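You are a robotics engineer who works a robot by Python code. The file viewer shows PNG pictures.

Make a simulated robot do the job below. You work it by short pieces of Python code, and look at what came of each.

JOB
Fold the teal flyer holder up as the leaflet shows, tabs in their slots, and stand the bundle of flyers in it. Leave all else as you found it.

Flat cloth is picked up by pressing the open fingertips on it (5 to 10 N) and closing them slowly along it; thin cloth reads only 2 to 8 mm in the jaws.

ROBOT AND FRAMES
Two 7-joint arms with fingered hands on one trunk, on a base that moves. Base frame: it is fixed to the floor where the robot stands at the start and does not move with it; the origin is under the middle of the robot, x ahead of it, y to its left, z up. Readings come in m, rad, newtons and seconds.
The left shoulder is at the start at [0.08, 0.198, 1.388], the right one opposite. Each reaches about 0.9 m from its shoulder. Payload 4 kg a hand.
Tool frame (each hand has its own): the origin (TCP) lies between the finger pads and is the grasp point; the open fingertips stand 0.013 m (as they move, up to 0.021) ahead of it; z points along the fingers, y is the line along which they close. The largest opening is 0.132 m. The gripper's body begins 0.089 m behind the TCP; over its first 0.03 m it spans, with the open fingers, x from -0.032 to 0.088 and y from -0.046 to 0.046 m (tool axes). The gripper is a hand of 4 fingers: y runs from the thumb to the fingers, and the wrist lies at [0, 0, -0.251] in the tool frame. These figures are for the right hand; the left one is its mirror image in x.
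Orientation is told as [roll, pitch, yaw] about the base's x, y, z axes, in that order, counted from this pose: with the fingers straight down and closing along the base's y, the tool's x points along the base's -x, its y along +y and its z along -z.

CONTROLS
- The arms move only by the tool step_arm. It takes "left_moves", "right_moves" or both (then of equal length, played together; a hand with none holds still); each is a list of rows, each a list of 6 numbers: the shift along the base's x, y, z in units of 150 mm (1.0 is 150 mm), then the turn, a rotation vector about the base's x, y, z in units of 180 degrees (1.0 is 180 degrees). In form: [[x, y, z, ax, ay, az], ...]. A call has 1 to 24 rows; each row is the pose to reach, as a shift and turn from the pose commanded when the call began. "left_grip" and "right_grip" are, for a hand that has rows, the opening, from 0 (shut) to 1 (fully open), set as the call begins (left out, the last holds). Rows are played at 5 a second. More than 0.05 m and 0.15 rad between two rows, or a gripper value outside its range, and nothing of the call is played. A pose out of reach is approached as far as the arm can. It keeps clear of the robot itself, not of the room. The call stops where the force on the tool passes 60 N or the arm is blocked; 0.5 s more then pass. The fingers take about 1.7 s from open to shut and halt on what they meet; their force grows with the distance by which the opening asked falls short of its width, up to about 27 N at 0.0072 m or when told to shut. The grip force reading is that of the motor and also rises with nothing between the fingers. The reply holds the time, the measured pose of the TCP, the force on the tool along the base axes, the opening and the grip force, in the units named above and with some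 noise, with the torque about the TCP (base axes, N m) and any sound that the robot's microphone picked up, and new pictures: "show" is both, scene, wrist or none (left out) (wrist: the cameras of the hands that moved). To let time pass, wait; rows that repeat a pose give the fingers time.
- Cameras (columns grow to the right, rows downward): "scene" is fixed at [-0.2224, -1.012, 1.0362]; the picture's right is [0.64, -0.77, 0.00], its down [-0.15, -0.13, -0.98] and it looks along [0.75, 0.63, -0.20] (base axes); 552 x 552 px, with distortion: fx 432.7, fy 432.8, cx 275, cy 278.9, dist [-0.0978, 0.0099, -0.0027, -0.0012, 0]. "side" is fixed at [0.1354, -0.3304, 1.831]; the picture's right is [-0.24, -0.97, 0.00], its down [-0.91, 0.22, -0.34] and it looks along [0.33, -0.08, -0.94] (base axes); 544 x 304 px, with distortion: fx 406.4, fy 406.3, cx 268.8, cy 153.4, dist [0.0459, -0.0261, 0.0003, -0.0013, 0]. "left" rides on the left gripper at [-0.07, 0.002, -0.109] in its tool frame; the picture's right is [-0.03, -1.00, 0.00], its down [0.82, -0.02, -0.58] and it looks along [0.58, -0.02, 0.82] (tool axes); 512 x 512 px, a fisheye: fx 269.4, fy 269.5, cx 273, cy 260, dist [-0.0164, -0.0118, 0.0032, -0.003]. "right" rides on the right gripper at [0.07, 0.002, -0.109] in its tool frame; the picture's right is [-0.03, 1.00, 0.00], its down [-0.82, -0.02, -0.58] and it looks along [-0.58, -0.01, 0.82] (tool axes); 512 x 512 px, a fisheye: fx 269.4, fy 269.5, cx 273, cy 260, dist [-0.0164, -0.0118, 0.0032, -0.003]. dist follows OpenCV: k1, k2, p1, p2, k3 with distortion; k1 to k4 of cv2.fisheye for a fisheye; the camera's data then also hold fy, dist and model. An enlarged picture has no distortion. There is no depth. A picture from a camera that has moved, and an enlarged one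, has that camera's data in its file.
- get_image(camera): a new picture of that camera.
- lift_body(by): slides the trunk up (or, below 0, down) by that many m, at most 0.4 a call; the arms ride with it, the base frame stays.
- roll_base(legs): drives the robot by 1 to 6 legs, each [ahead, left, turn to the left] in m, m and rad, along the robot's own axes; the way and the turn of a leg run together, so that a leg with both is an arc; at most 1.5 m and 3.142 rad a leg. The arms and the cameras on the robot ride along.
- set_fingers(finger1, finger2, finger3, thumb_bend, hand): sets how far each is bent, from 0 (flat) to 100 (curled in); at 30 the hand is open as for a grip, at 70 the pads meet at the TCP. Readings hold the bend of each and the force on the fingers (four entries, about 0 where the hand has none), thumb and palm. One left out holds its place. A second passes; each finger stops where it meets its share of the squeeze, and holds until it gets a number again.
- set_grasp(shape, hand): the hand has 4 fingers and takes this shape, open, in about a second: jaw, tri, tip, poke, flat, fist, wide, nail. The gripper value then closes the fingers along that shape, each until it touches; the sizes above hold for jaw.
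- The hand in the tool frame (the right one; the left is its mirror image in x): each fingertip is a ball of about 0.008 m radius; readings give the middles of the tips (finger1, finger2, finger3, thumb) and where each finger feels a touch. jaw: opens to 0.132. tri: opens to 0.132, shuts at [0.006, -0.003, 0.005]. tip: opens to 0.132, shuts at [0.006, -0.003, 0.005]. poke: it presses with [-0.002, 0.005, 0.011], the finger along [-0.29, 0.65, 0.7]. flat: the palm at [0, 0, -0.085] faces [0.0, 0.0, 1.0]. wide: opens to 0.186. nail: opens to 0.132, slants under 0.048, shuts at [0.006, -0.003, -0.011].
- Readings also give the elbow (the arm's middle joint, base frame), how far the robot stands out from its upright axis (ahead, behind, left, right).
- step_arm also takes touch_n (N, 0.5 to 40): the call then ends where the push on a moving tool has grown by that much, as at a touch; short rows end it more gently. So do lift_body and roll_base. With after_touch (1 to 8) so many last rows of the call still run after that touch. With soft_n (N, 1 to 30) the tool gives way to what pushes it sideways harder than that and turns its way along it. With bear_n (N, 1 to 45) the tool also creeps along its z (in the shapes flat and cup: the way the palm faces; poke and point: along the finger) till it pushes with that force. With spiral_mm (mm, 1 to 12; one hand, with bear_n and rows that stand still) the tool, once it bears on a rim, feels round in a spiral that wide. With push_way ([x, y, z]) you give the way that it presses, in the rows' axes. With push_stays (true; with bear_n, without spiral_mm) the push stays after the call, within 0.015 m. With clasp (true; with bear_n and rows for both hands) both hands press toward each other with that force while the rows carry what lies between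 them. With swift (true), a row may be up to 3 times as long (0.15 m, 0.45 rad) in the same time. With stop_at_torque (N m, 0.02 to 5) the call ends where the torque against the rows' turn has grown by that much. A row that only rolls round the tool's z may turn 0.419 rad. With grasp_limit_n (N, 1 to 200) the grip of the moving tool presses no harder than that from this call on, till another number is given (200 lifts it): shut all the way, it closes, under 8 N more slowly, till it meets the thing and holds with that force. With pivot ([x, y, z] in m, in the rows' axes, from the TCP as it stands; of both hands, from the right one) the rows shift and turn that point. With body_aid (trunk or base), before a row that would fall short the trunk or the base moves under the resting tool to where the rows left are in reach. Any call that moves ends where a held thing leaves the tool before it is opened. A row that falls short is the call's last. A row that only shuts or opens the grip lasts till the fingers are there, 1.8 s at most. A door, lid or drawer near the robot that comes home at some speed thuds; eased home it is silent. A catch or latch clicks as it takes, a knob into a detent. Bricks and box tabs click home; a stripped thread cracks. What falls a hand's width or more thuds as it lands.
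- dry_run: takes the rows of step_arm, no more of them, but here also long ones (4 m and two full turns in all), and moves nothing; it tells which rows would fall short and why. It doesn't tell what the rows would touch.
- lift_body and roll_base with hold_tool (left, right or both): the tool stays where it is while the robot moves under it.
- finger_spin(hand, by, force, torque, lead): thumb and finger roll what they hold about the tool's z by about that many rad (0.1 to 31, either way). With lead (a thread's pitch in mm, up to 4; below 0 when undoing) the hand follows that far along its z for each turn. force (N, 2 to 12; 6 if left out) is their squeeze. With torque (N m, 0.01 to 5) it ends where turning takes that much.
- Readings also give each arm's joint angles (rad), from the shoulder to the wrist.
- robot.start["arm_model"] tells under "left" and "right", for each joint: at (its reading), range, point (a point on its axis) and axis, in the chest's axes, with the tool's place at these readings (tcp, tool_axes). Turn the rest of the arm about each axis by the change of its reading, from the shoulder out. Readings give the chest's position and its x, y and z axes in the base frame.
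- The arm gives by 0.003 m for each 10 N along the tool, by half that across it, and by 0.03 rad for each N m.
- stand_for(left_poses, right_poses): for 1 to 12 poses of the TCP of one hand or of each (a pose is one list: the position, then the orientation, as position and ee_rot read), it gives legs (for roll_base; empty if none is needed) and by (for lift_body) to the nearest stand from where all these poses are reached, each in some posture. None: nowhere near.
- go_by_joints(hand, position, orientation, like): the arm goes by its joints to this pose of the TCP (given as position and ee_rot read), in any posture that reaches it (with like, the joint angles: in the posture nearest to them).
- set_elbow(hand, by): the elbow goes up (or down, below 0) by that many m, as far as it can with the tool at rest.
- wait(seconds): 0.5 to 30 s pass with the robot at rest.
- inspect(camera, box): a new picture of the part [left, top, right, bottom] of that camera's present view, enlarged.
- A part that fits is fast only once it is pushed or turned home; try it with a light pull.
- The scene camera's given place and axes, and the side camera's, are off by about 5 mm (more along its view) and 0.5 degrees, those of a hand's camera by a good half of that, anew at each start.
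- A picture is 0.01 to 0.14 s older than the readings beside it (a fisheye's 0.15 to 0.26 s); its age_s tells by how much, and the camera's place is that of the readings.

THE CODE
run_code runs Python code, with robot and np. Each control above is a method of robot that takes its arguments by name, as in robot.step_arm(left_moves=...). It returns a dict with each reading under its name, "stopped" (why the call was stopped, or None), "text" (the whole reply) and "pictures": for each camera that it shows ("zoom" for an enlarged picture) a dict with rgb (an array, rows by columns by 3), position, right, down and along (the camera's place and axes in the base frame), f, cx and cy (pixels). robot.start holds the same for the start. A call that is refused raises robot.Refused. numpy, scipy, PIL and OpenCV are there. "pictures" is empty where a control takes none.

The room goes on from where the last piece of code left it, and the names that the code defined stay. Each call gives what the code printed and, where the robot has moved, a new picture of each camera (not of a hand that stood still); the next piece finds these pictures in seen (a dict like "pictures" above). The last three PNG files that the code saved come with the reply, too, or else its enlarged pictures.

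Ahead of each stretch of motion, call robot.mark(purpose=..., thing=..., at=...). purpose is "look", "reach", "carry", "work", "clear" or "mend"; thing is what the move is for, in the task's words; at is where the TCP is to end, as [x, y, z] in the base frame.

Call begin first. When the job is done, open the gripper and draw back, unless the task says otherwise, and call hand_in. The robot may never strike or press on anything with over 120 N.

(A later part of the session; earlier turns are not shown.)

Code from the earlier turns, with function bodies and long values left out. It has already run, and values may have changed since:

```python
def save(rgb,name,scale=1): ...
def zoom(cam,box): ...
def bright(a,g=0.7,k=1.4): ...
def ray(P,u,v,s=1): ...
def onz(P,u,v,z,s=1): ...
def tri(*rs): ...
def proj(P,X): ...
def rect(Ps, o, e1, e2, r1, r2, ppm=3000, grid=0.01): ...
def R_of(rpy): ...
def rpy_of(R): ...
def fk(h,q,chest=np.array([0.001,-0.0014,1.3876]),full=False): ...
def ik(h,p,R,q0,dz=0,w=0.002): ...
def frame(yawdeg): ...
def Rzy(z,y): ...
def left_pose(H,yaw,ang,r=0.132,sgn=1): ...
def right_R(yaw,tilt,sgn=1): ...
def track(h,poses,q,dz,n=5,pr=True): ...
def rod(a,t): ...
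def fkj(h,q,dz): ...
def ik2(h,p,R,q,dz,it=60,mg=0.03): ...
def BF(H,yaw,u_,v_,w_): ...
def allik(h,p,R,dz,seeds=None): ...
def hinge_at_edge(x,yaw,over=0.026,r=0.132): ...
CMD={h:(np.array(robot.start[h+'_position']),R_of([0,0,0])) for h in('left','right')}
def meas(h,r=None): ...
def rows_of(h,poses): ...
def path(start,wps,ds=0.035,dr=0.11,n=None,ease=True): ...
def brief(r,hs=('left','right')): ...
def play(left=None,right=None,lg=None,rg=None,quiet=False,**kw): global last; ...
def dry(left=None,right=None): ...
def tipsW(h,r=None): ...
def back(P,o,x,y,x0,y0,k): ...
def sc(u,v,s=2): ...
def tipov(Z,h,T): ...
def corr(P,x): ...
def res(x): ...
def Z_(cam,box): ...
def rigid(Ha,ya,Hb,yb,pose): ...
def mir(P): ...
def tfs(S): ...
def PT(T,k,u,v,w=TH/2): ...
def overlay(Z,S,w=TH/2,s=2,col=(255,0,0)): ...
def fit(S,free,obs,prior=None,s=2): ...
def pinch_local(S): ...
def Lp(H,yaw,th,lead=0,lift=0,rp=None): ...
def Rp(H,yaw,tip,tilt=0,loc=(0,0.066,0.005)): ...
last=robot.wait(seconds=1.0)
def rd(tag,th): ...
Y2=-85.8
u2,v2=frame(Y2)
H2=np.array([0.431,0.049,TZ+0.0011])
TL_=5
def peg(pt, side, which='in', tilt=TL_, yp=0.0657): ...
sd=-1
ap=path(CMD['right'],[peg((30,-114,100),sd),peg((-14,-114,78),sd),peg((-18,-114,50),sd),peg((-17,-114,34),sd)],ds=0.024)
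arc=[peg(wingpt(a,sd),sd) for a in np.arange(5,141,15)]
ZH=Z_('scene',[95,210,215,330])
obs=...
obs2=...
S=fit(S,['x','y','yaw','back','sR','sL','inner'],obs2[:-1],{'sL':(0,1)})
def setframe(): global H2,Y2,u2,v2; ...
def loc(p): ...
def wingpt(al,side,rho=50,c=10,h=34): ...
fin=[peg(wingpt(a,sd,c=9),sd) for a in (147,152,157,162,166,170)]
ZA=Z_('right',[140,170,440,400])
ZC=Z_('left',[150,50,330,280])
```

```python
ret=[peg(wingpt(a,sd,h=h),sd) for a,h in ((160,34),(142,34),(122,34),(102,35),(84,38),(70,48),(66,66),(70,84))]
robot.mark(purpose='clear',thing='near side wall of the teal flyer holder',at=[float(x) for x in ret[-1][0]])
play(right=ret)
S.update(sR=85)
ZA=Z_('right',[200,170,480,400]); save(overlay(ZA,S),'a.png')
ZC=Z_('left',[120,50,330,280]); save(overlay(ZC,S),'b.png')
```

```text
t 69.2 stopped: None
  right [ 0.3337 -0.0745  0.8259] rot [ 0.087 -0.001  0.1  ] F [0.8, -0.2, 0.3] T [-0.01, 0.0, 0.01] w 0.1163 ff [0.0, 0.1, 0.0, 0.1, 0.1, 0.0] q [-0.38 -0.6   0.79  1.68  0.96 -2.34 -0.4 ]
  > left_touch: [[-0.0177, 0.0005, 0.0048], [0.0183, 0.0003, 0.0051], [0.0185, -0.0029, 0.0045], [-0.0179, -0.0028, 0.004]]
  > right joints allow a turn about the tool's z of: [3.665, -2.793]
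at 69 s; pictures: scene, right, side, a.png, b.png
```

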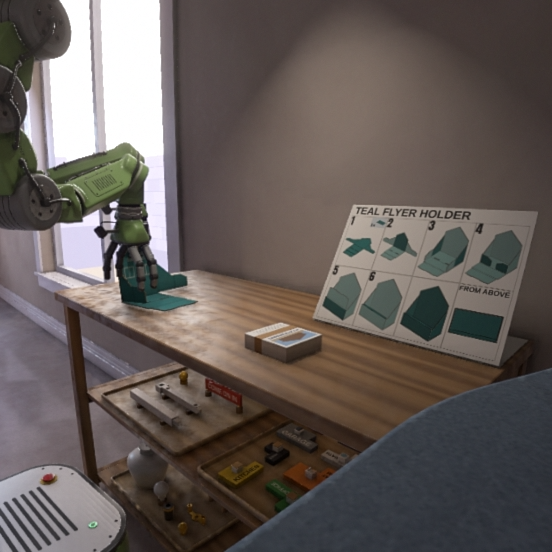

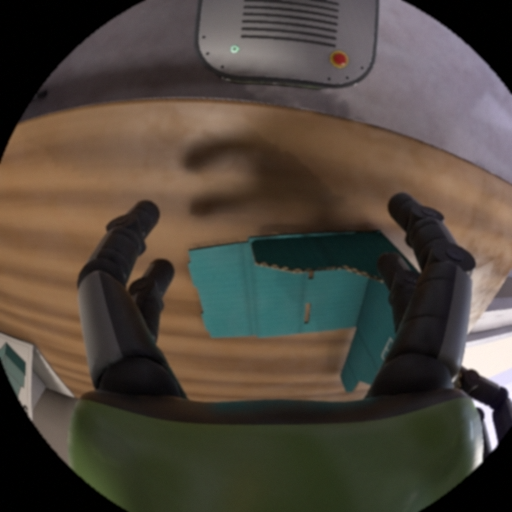

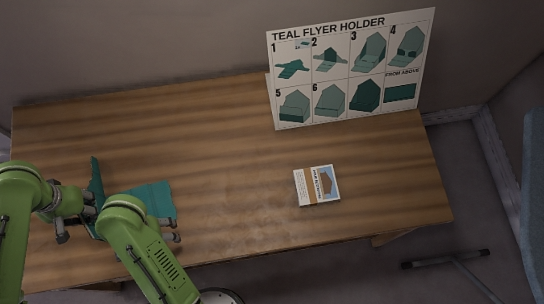

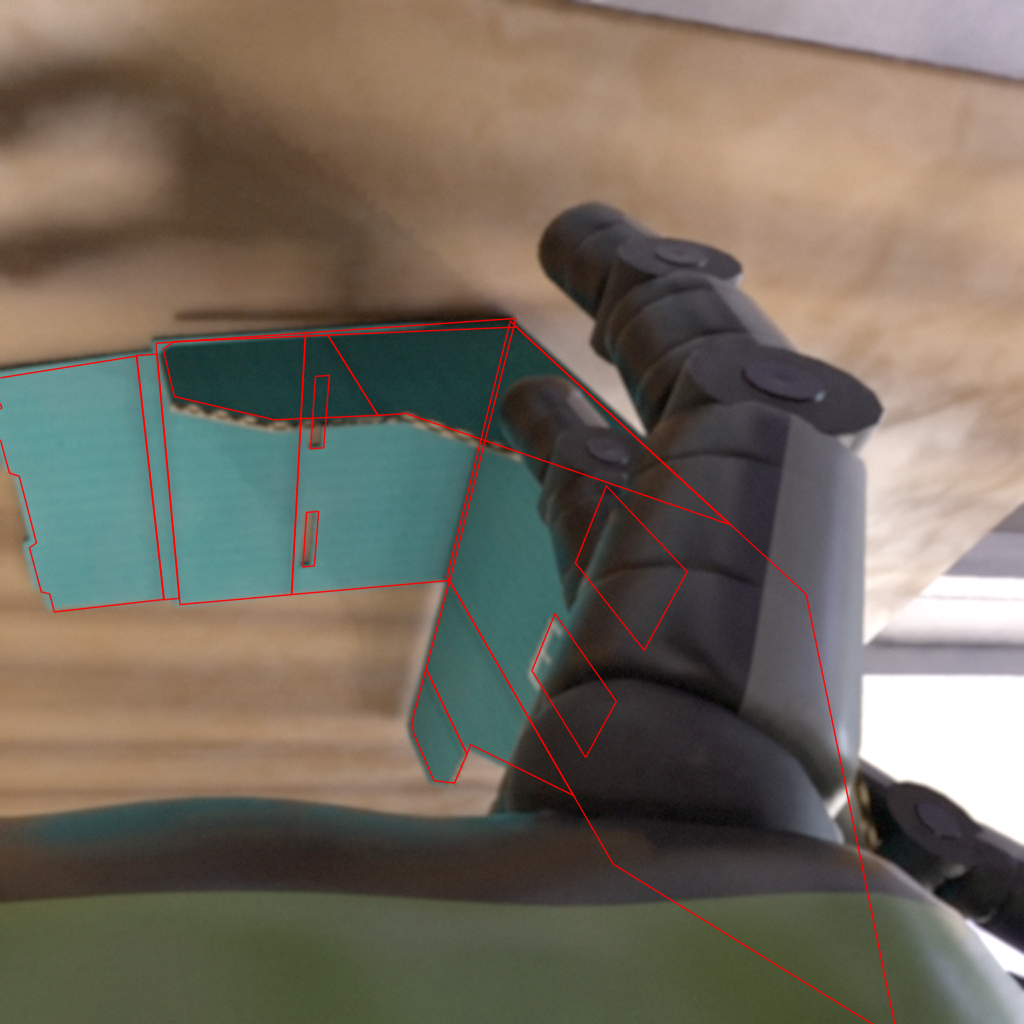

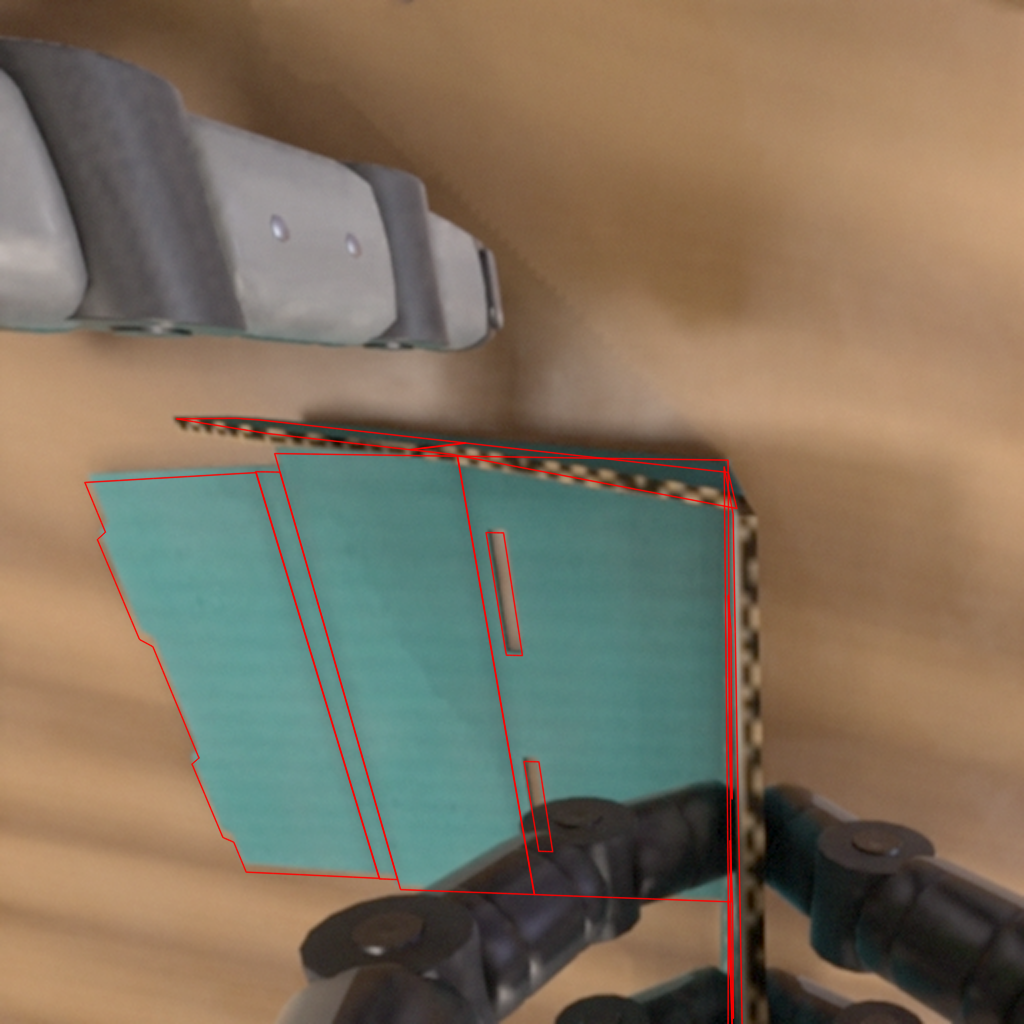

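```python
S.update(sR=86)
RP=0.1232
pl,Rl=meas('left'); tgt=(pl+u2*0.0075,Rl)
CMD['left']=(pl,Rl)
robot.mark(purpose='work',thing='back wall of the teal flyer holder',at=[float(x) for x in tgt[0]])
play(left=path(CMD['left'],[tgt],n=4),bear_n=7,push_way=[0,0,-1],push_stays=True)
S.update(back=88)
sd=1
ap=path(CMD['right'],[peg((62,-40,84),sd),peg((64,50,82),sd),peg((45,108,80),sd),peg((-10,115,76),sd),peg((-19,114,52),sd),peg((-18,114,34),sd)],ds=0.028)
arc=[peg(wingpt(a,sd),sd) for a in np.arange(5,141,15)]
dry(right=(ap+arc)[1::2])
robot.mark(purpose='reach',thing='far side wall of the teal flyer holder',at=[float(x) for x in ap[-1][0]])
play(right=ap)
robot.mark(purpose='work',thing='far side wall of the teal flyer holder',at=[float(x) for x in peg(wingpt(170,sd),sd)[0]])
play(right=arc); brief(last,['left'])
S.update(sL=140)
ZA=Z_('right',[150,100,470,380]); save(overlay(ZA,S),'a.png')
ZC=Z_('left',[120,50,330,280]); save(overlay(ZC,S),'b.png')
```

```text
t 70.4 stopped: None
  left [0.4291 0.0434 0.8705] rot [ 0.052  0.    -3.065] F [1.2, 1.8, 7.5] T [0.1, 0.0, 0.05] w 0.0005 ff [27.2, 26.1, 27.8, 0.0, 26.3, 0.0] q [-0.39 -0.39  1.12  1.16  0.94 -2.38 -0.2 ]
  > left_touch: [[-0.0178, -0.0004, 0.0042], [0.0188, -0.0006, 0.0037], [0.0183, -0.0031, 0.0043], [-0.0187, -0.0032, 0.0033]]
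  > left joints allow a turn about the tool's z of: [3.142, -3.316]
every row is in reach
right fingertips at the last pose, as now bent (base frame): [[0.48, -0.003, 0.776], [0.516, 0.001, 0.776], [0.529, -0.13, 0.765], [0.493, -0.134, 0.765]]
t 73.8 stopped: None
  right [0.5673 0.0028 0.7759] rot [0.087 0.001 0.1  ] F [-0.6, 0.2, 0.2] T [0.02, -0.01, 0.01] w 0.1163 ff [0.0, 0.0, 0.0, 0.1, 0.0, 0.0] q [-0.35  0.45  0.33  0.79  0.68 -1.87 -0.73]
  > left_touch: [[-0.0182, 0.0002, 0.0039], [0.0183, -0.0004, 0.0039], [0.018, -0.0037, 0.0036], [-0.0183, -0.0034, 0.0031]]
  > right joints allow a turn about the tool's z of: [3.84, -2.269]
t 76.3 stopped: None
  right [ 0.4913 -0.0617  0.7764] rot [ 0.088 -0.002  0.097] F [0.5, -1.3, 0.6] T [0.04, 0.02, -0.03] w 0.1165 ff [1.2, 0.0, 0.0, 0.0, 0.0, 0.1] q [-0.27  0.    0.56  1.15  0.8  -2.09 -0.68]
  > left_touch: [[-0.0177, 0.0004, 0.0034], [0.0182, 0.0002, 0.0045], [0.0186, -0.0028, 0.0038], [-0.0177, -0.0031, 0.004]]
  > right_touch: [[0.0233, 0.0724, 0.0062], -, -, -]
  > right joints allow a turn about the tool's z of: [3.84, -2.269]
t 76.3 stopped: None
  left [0.429  0.043  0.8705] rot [ 0.053  0.    -3.072] F [0.0, 0.8, 6.6] T [-0.01, 0.01, -0.11] w 0.0004 ff [25.9, 27.2, 25.5, 0.0, 28.2, 0.0] q [-0.39 -0.4   1.14  1.16  0.96 -2.4  -0.19]
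  > left_touch: [[-0.0177, 0.0004, 0.0034], [0.0182, 0.0002, 0.0045], [0.0186, -0.0028, 0.0038], [-0.0177, -0.0031, 0.004]]
  > right_touch: [[0.0233, 0.0724, 0.0062], -, -, -]
  > right joints allow a turn about the tool's z of: [3.84, -2.269]
at 76 s; pictures: scene, right, left, side, a.png, b.png
```

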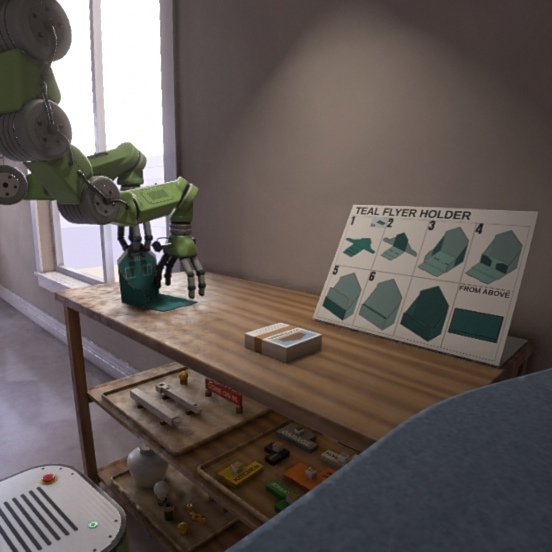

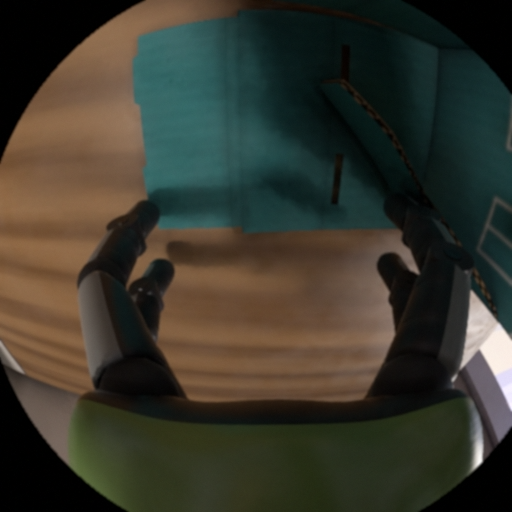

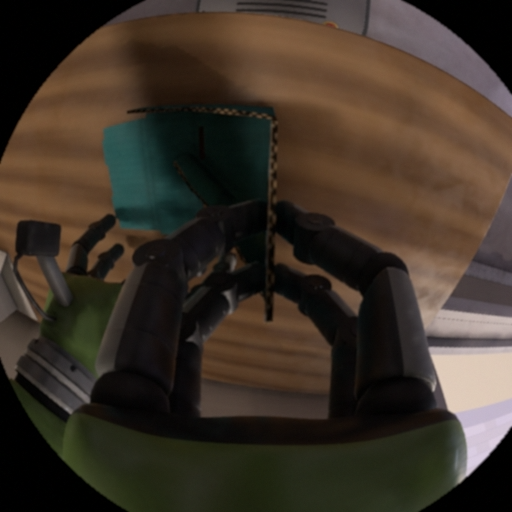

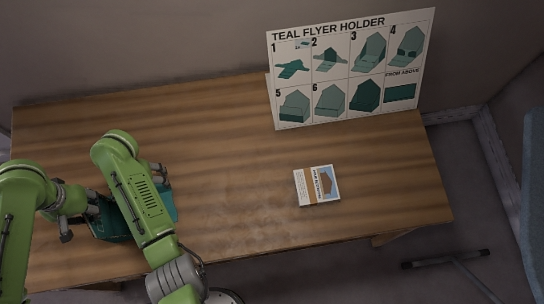

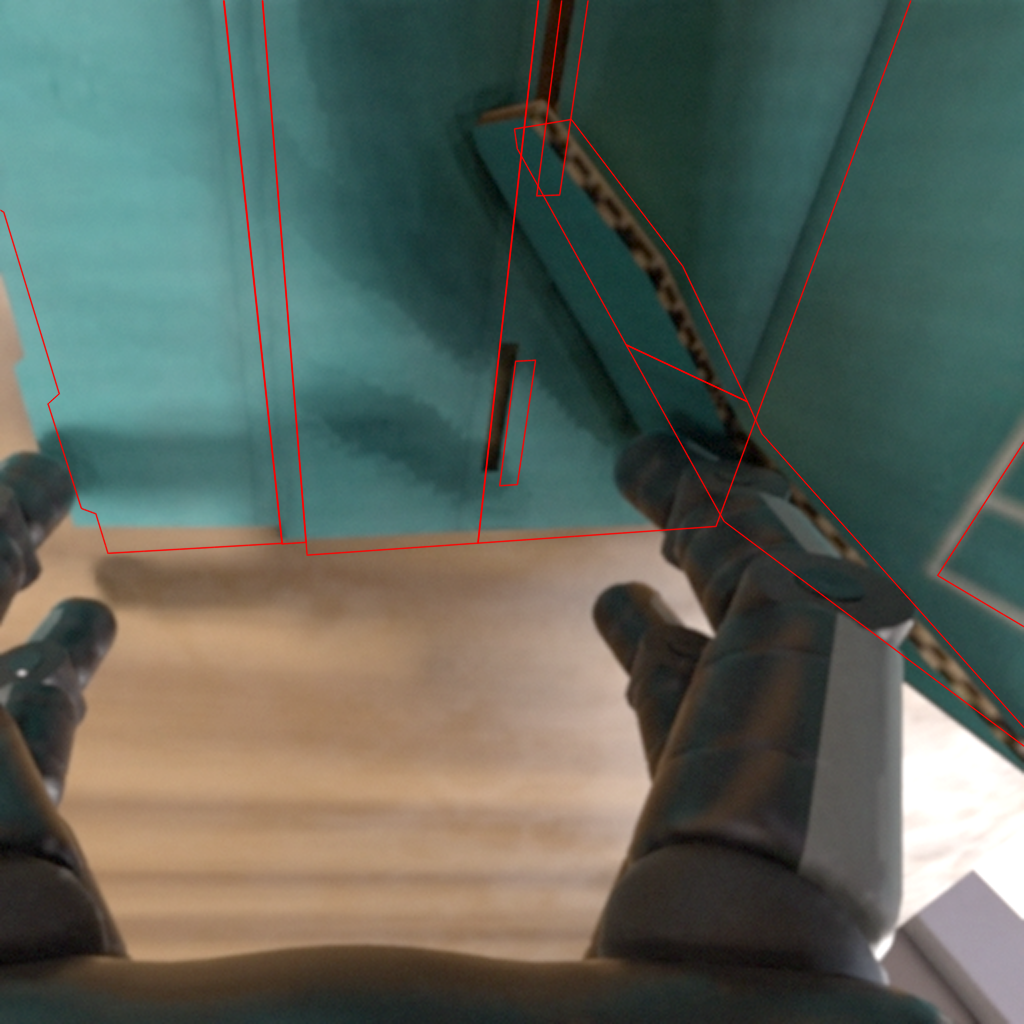

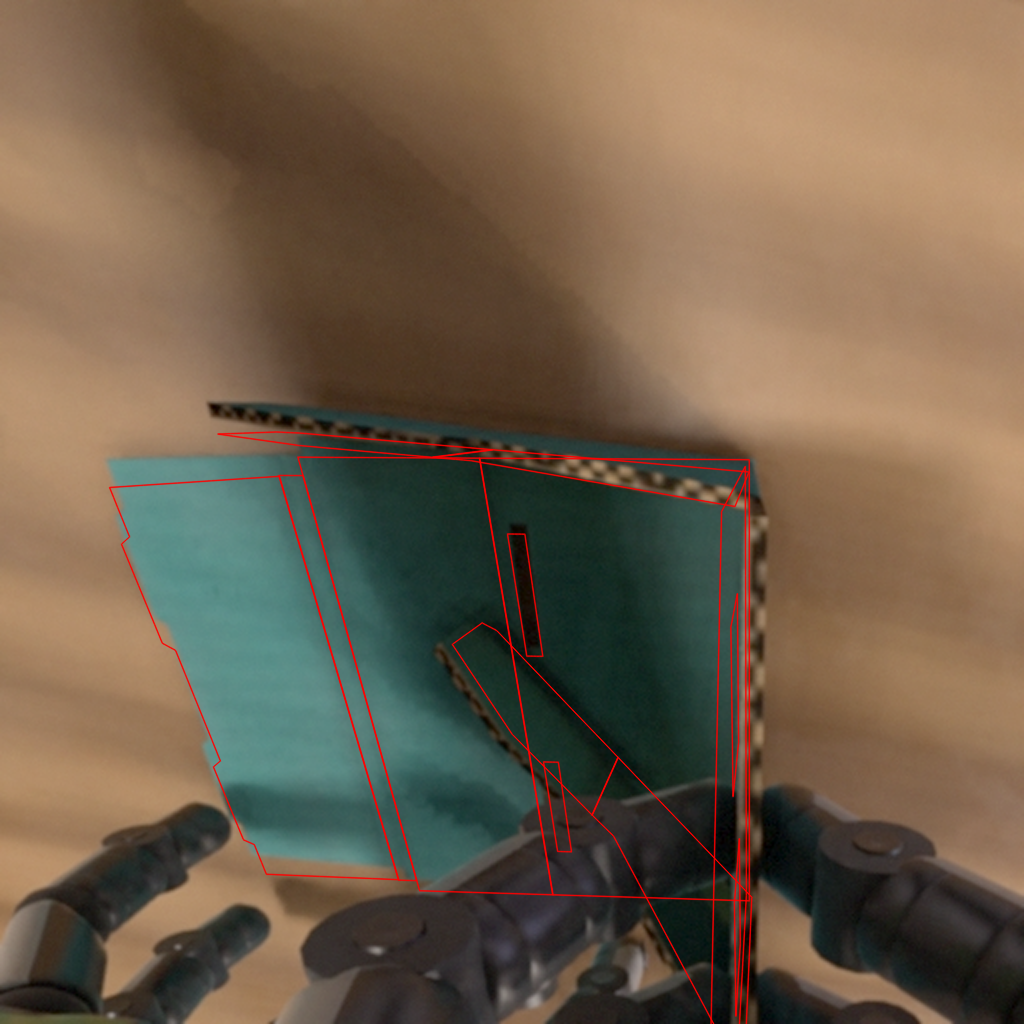

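```python
obs=[(ZC,'inner',(170.6,-58.4),(108,461)),(ZC,'inner',(170.6,58.4),(260,857)),(ZC,'base',(63.4,-48),(519,526)),(ZC,'base',(0,-65.3),(751,458)),(ZC,'back',(-114,-63.8,0),(757,500)),(ZC,'eR',(-31,-181.2,0),(210,410)),(ZC,'eL',(-31,181.2,0),(441,648)),
(ZA,'front',(118.4,65.3),(289,539)),(ZA,'base',(63.4,48),(491,471)),(ZA,'base',(63.4,16.2),(508,344)),(ZA,'eL',(-31,181.2,0),(537,106)),(ZA,'back',(-59.8,44.1),(927,573))]
S=fit(S,['x','y','yaw','back','sR','sL'],obs); setframe()
fin=[peg(wingpt(a,sd,c=9),sd) for a in (144,150,156,161,166,170,173)]
play(right=fin,touch_n=4); print([loc(t).round(1) for t in tipsW('right')])
ZA=Z_('right',[150,60,470,340]); S.update(sL=172); save(overlay(ZA,S),'a.png')
ret=[peg(wingpt(a,sd,h=h),sd) for a,h in ((160,34),(142,34),(122,34),(104,34),(90,33),(78,32),(72,31))]
robot.mark(purpose='clear',thing='far side wall of the teal flyer holder',at=[float(x) for x in ret[-1][0]])
play(right=ret)
S.update(sL=86)
ZA=Z_('right',[150,60,470,340]); save(overlay(ZA,S),'b.png')
ZC=Z_('left',[120,50,330,280]); save(overlay(ZC,S),'c.png')
```

```text
{'x': 0.4316, 'y': 0.0366, 'yaw': -86.3, 'back': 87.0, 'sR': 86.6, 'sL': 138.2} res mm [-2.  -0.4 -3.3  0.2 -1.1 -1.   0.2 -0.4 -1.1  1.1  0.3 -0.1 -1.3 -0.8  1.1  0.6  2.   1.3  2.6  1.   2.2  1.8  0.6 -0. ]
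t 78.3 stopped: None
  right [ 0.4693 -0.041   0.7765] rot [0.089 0.002 0.066] F [0.2, -2.6, 1.0] T [0.03, 0.03, 0.0] w 0.116 ff [2.3, 0.0, 0.0, 0.0, 0.0, 0.0] q [-0.33 -0.07  0.6   1.19  0.8  -2.1  -0.57]
  > left_touch: [[-0.0185, -0.0006, 0.0038], [0.0177, 0.0008, 0.0058], [0.0175, -0.0035, 0.0038], [-0.0187, -0.0027, 0.0046]]
  > right_touch: [[0.0224, 0.0722, 0.0054], -, -, -]
  > right joints allow a turn about the tool's z of: [3.665, -2.443]
[array([13.8, 14.3, 35.9]), array([13.7, 50.5, 34.6]), array([144.7,  49.7,  24. ]), array([144.5,  14.4,  23.1])]
t 80.1 stopped: None
  right [ 0.5444 -0.0652  0.7737] rot [0.088 0.004 0.066] F [1.1, -0.2, 0.5] T [-0.01, 0.01, -0.03] w 0.1164 ff [0.0, 0.0, 0.1, 0.0, 0.0, 0.0] q [-0.23  0.22  0.46  0.95  0.74 -1.99 -0.74]
  > left_touch: [[-0.0179, -0.0004, 0.0035], [0.0179, -0.0005, 0.0048], [0.018, -0.003, 0.0044], [-0.0178, -0.0039, 0.003]]
  > right joints allow a turn about the tool's z of: [3.84, -2.269]
at 80 s; pictures: scene, right, side, a.png, b.png, c.png
```

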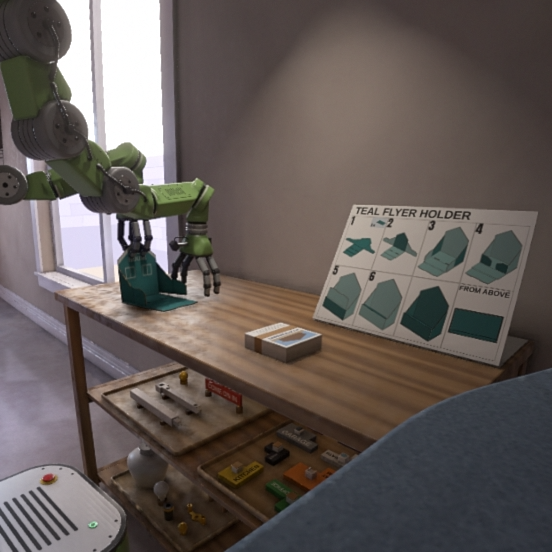

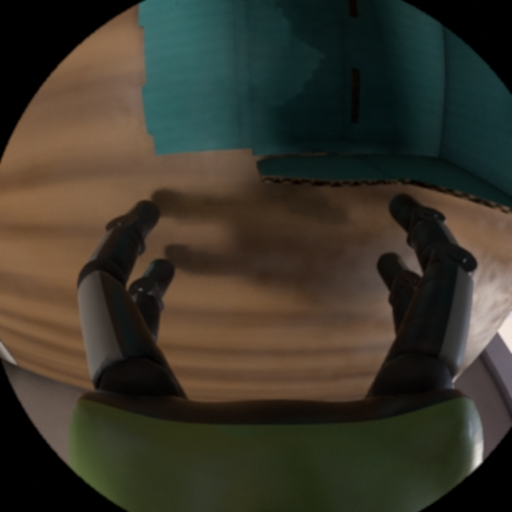

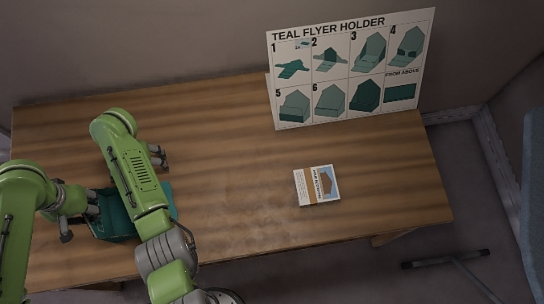

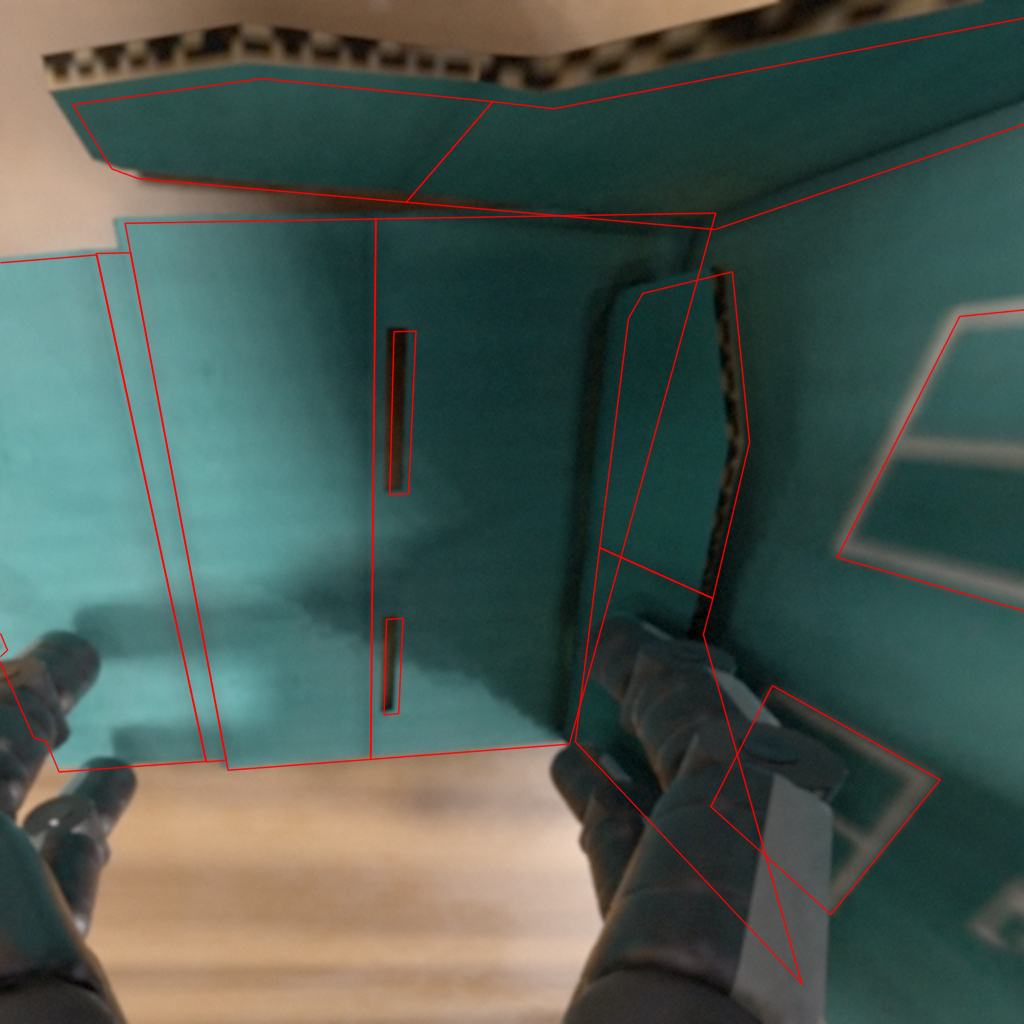

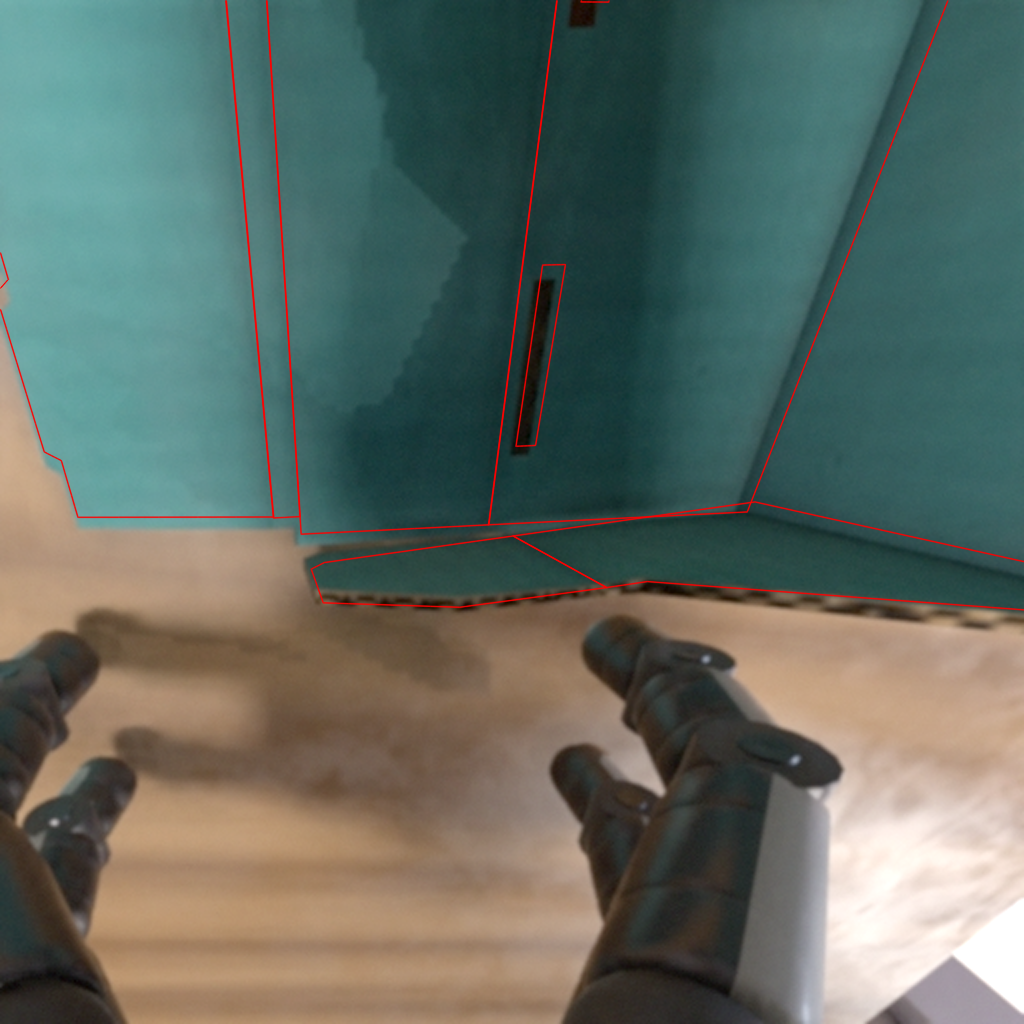

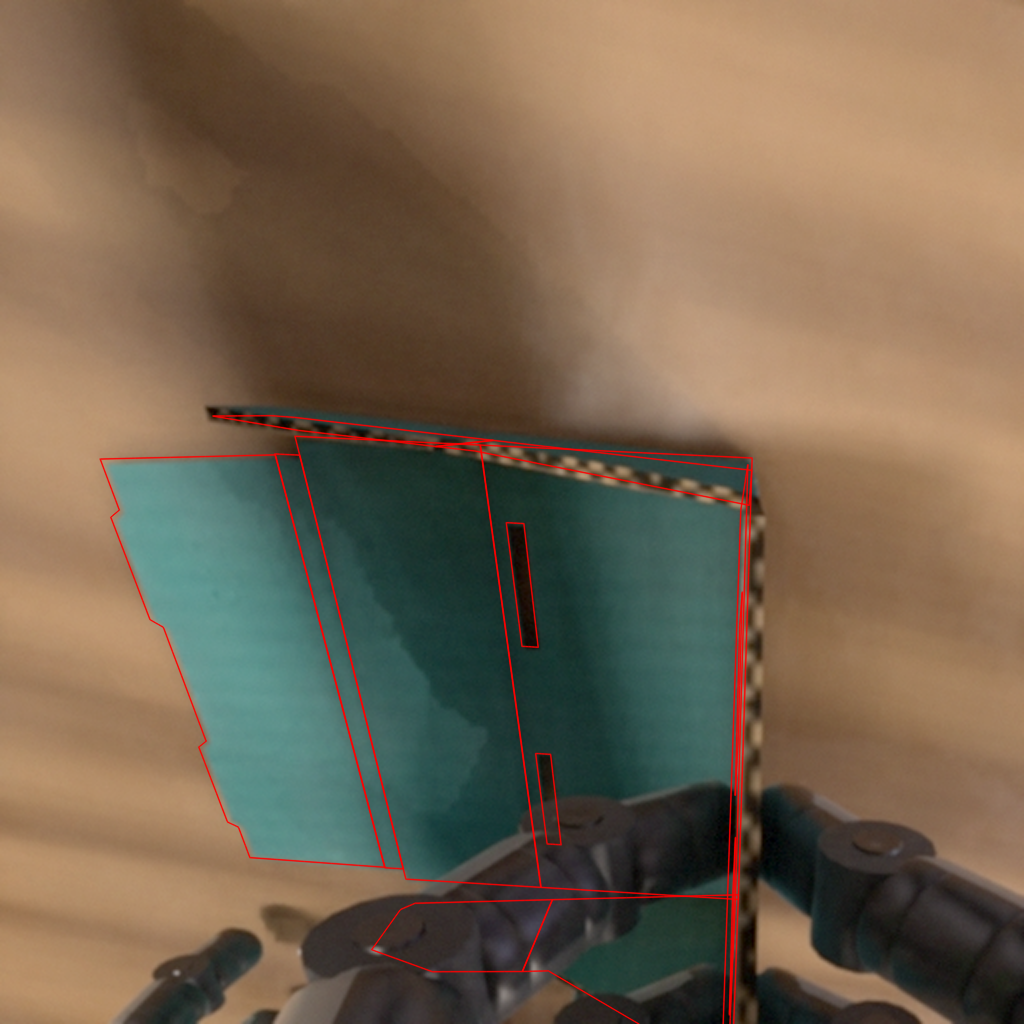

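```python
S.update(sL=87,sR=86.3)
def peg1(pt,tilt=2): return Rp(H2,Y2,pt,tilt,(0.018,0.0657,0.005))
def earpt(ph,side,s0,d=40,c=9.5,h=28,g=0.75):
    de=g*0.23*ph*(d+65*np.cos(np.radians(ph)))/d; a=np.radians(s0+de); ps=a+np.radians(ph)
    uu_=65.2*np.sin(a)+d*np.sin(ps)-c*np.cos(ps); vv_=63.8+65.2*np.cos(a)+d*np.cos(ps)+c*np.sin(ps)
    return (uu_-h/np.tan(np.radians(S['back'])),side*vv_,h)
for ph in (0,15,30,45,60,75,90,105,120,135,150,165): print(ph,np.round(earpt(ph,1,87),1))
robot.mark(purpose='reach',thing='far end flap of the teal flyer holder',at=[float(x) for x in peg1(earpt(0,1,87))[0]])
last=robot.set_fingers(finger2=100,hand='right'); brief(last,['right']); print(last['right_fingertips'],last['right_bend'])
ZH=Z_('scene',[150,225,240,315]); save(bright(ZH['rgb']),'a.png',2)
```

```text
0 [103.1  78.8  28. ]
15 [104.5  55.9  28. ]
30 [99.8 35.  28. ]
45 [90.8 19.1 28. ]
60 [80.3  9.7 28. ]
75 [70.6  6.4 28. ]
90 [62.8  8.6 28. ]
105 [56.6 14.7 28. ]
120 [51.3 23.6 28. ]
135 [45.8 33.9 28. ]
150 [39.5 44.6 28. ]
165 [32.4 54.9 28. ]
t 81.3 stopped: None
  right [ 0.5442 -0.0653  0.7737] rot [0.088 0.002 0.066] F [1.1, -0.3, 0.0] T [0.04, -0.03, 0.02] w 0.1169 ff [0.1, 0.0, 0.0, 0.1, 0.1, 0.0] q [-0.23  0.22  0.46  0.96  0.74 -1.99 -0.74]
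  > left_touch: [[-0.0177, -0.0004, 0.0041], [0.0178, 0.0003, 0.0052], [0.0181, -0.0024, 0.004], [-0.0174, -0.003, 0.0035]]
[[0.0179, 0.0664, 0.0045], [-0.0181, 0.016, 0.0042], [-0.0171, -0.0655, 0.0046], [0.0182, -0.0654, 0.0055]] [35.0, 65.0, 35.0, 37.0]
at 81 s; pictures: scene, side, a.png
```

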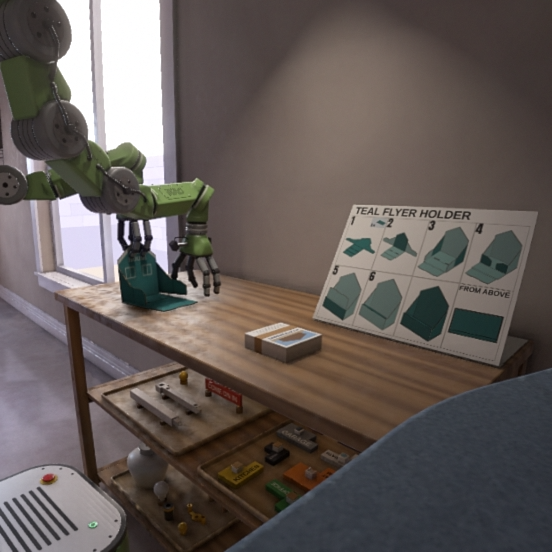

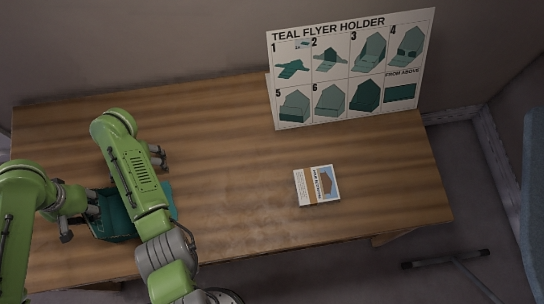

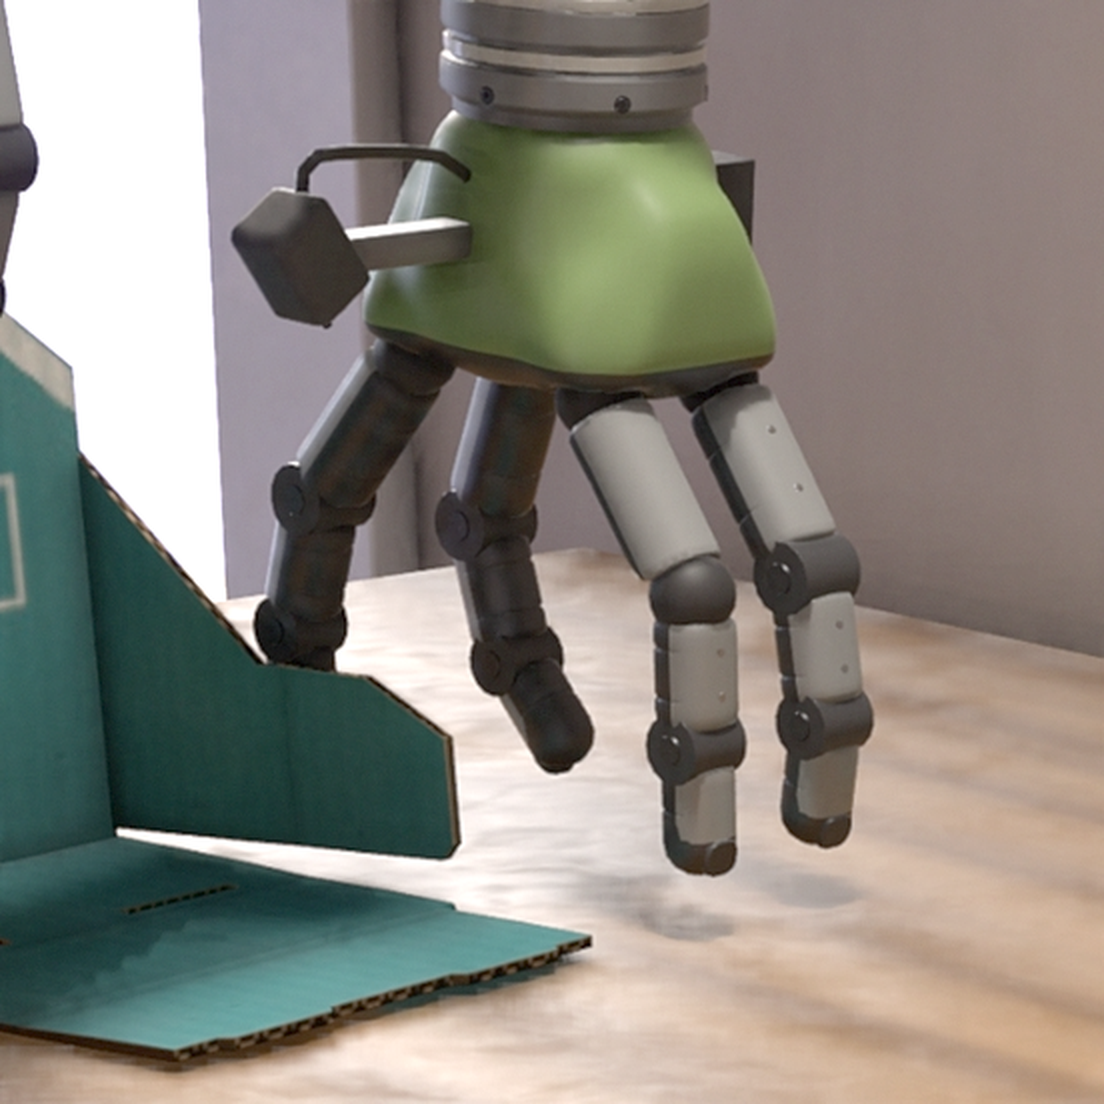

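```python
e0=earpt(0,1,87)
ap=path(CMD['right'],[peg1((85,90,30)),peg1((e0[0],e0[1]+4,28))],n=6)
play(right=ap); print(last['right_fingertips'],last['right_bend'])
ZH=Z_('scene',[160,230,250,320]); save(bright(ZH['rgb']),'a.png',2)
```

```text
t 83.0 stopped: None
  right [ 0.5418 -0.1257  0.7726] rot [ 0.036 -0.002  0.065] F [0.4, 0.7, 0.2] T [0.04, 0.02, -0.03] w 0.1169 ff [0.0, 0.0, 0.0, 0.0, 0.0, 0.1] q [-0.14  0.17  0.5   1.    0.72 -2.03 -0.82]
  > left_touch: [[-0.0176, 0.0006, 0.0036], [0.018, 0.0004, 0.0049], [0.0185, -0.0038, 0.004], [-0.018, -0.004, 0.0035]]
  > right joints allow a turn about the tool's z of: [3.84, -2.094]
[[0.0179, 0.0664, 0.0045], [-0.0177, -0.0229, -0.03], [-0.0171, -0.0655, 0.0046], [0.0182, -0.0654, 0.0055]] [35.0, 93.0, 35.0, 37.0]
at 83 s; pictures: scene, right, side, a.png
```

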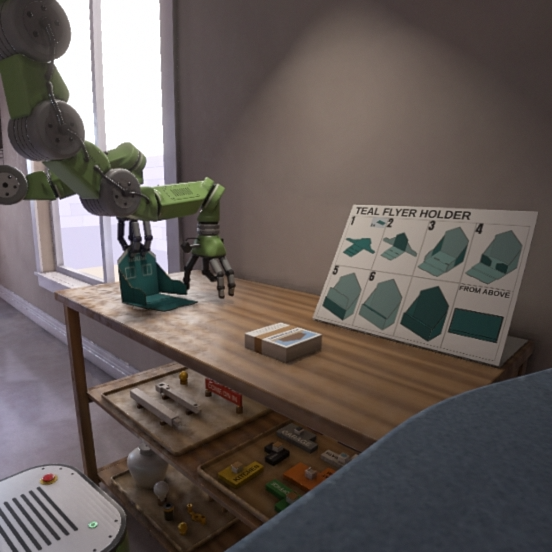

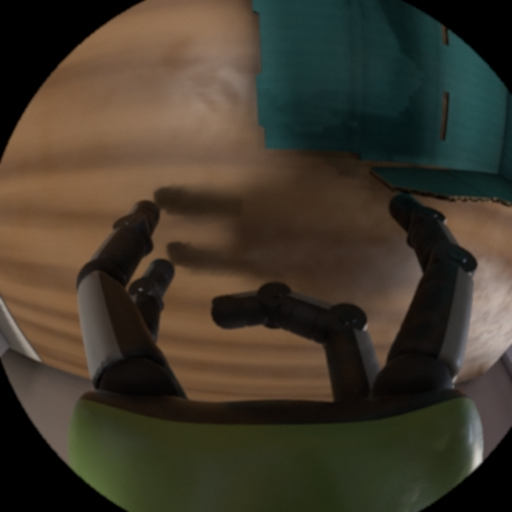

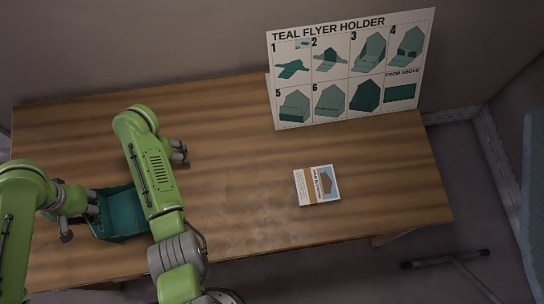

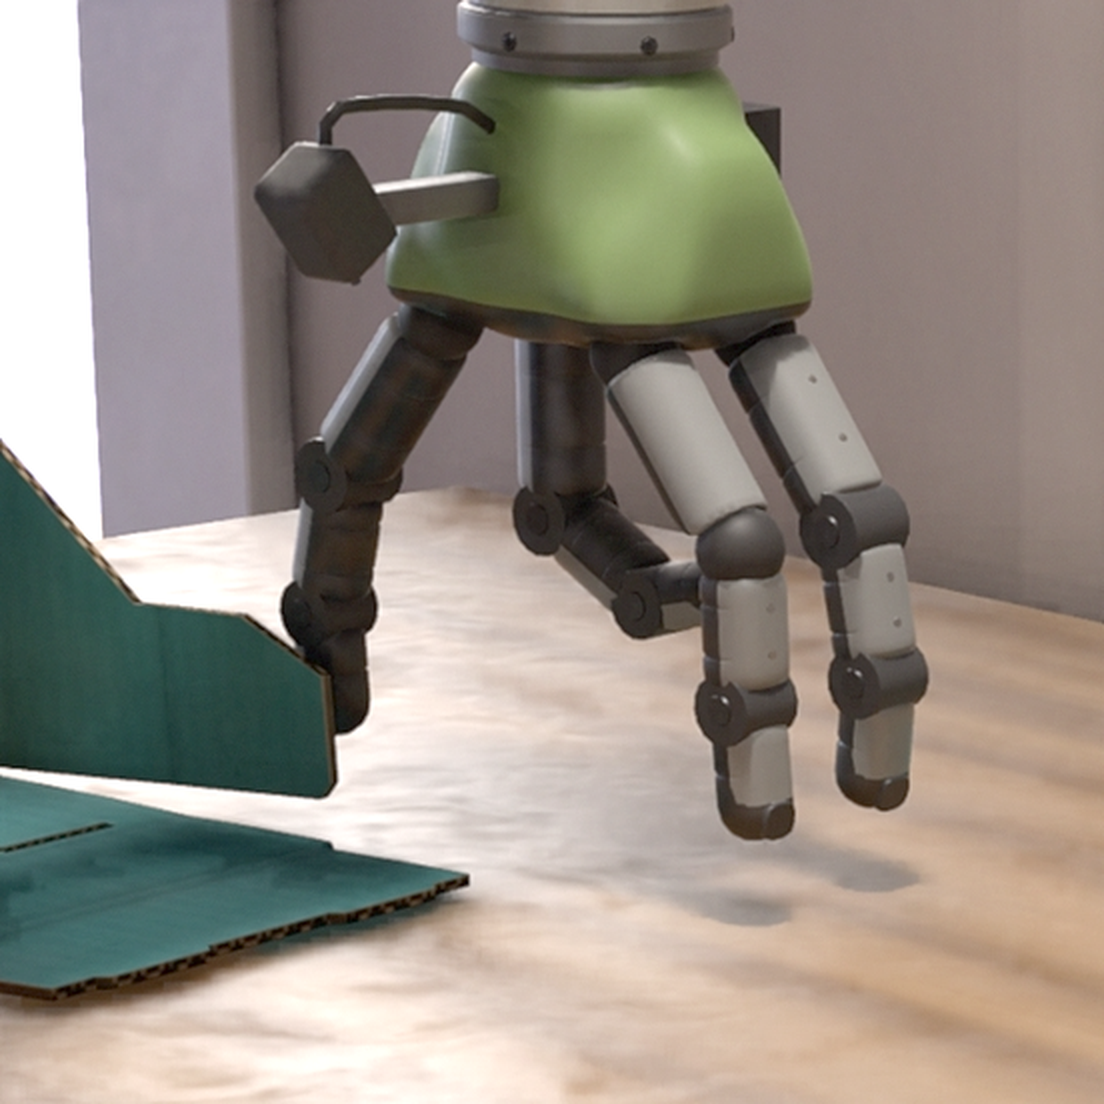

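```python
arc=[peg1(earpt(ph,1,87)) for ph in (4,12,21,31,42,54,68,84,102,120,137,152,162)]
robot.mark(purpose='work',thing='far end flap of the teal flyer holder',at=[float(x) for x in arc[-1][0]])
play(right=arc); print(loc(tipsW('right')[0]))
S.update(sL=73,eL=162)
ZA=Z_('right',[260,90,480,310]); save(overlay(ZA,S),'a.png')
ZH=Z_('scene',[110,235,200,325]); save(overlay(ZH,S),'b.png')
```

```text
t 86.0 stopped: None
  right [ 0.5077 -0.0578  0.7739] rot [0.036 0.002 0.064] F [1.7, -0.2, 0.3] T [0.0, 0.04, -0.05] w 0.1163 ff [0.5, 0.0, 0.0, 0.0, 0.0, 0.0] q [-0.3   0.07  0.57  1.04  0.73 -2.06 -0.64]
  > left_touch: [[-0.0182, -0.0009, 0.004], [0.0181, -0.0001, 0.005], [0.0182, -0.0031, 0.0041], [-0.0181, -0.0026, 0.004]]
  > right_touch: [[0.0261, 0.0732, -0.0163], -, -, -]
  > right joints allow a turn about the tool's z of: [3.665, -2.269]
[34.2521 51.9655 29.0678]
at 86 s; pictures: scene, right, side, a.png, b.png
```

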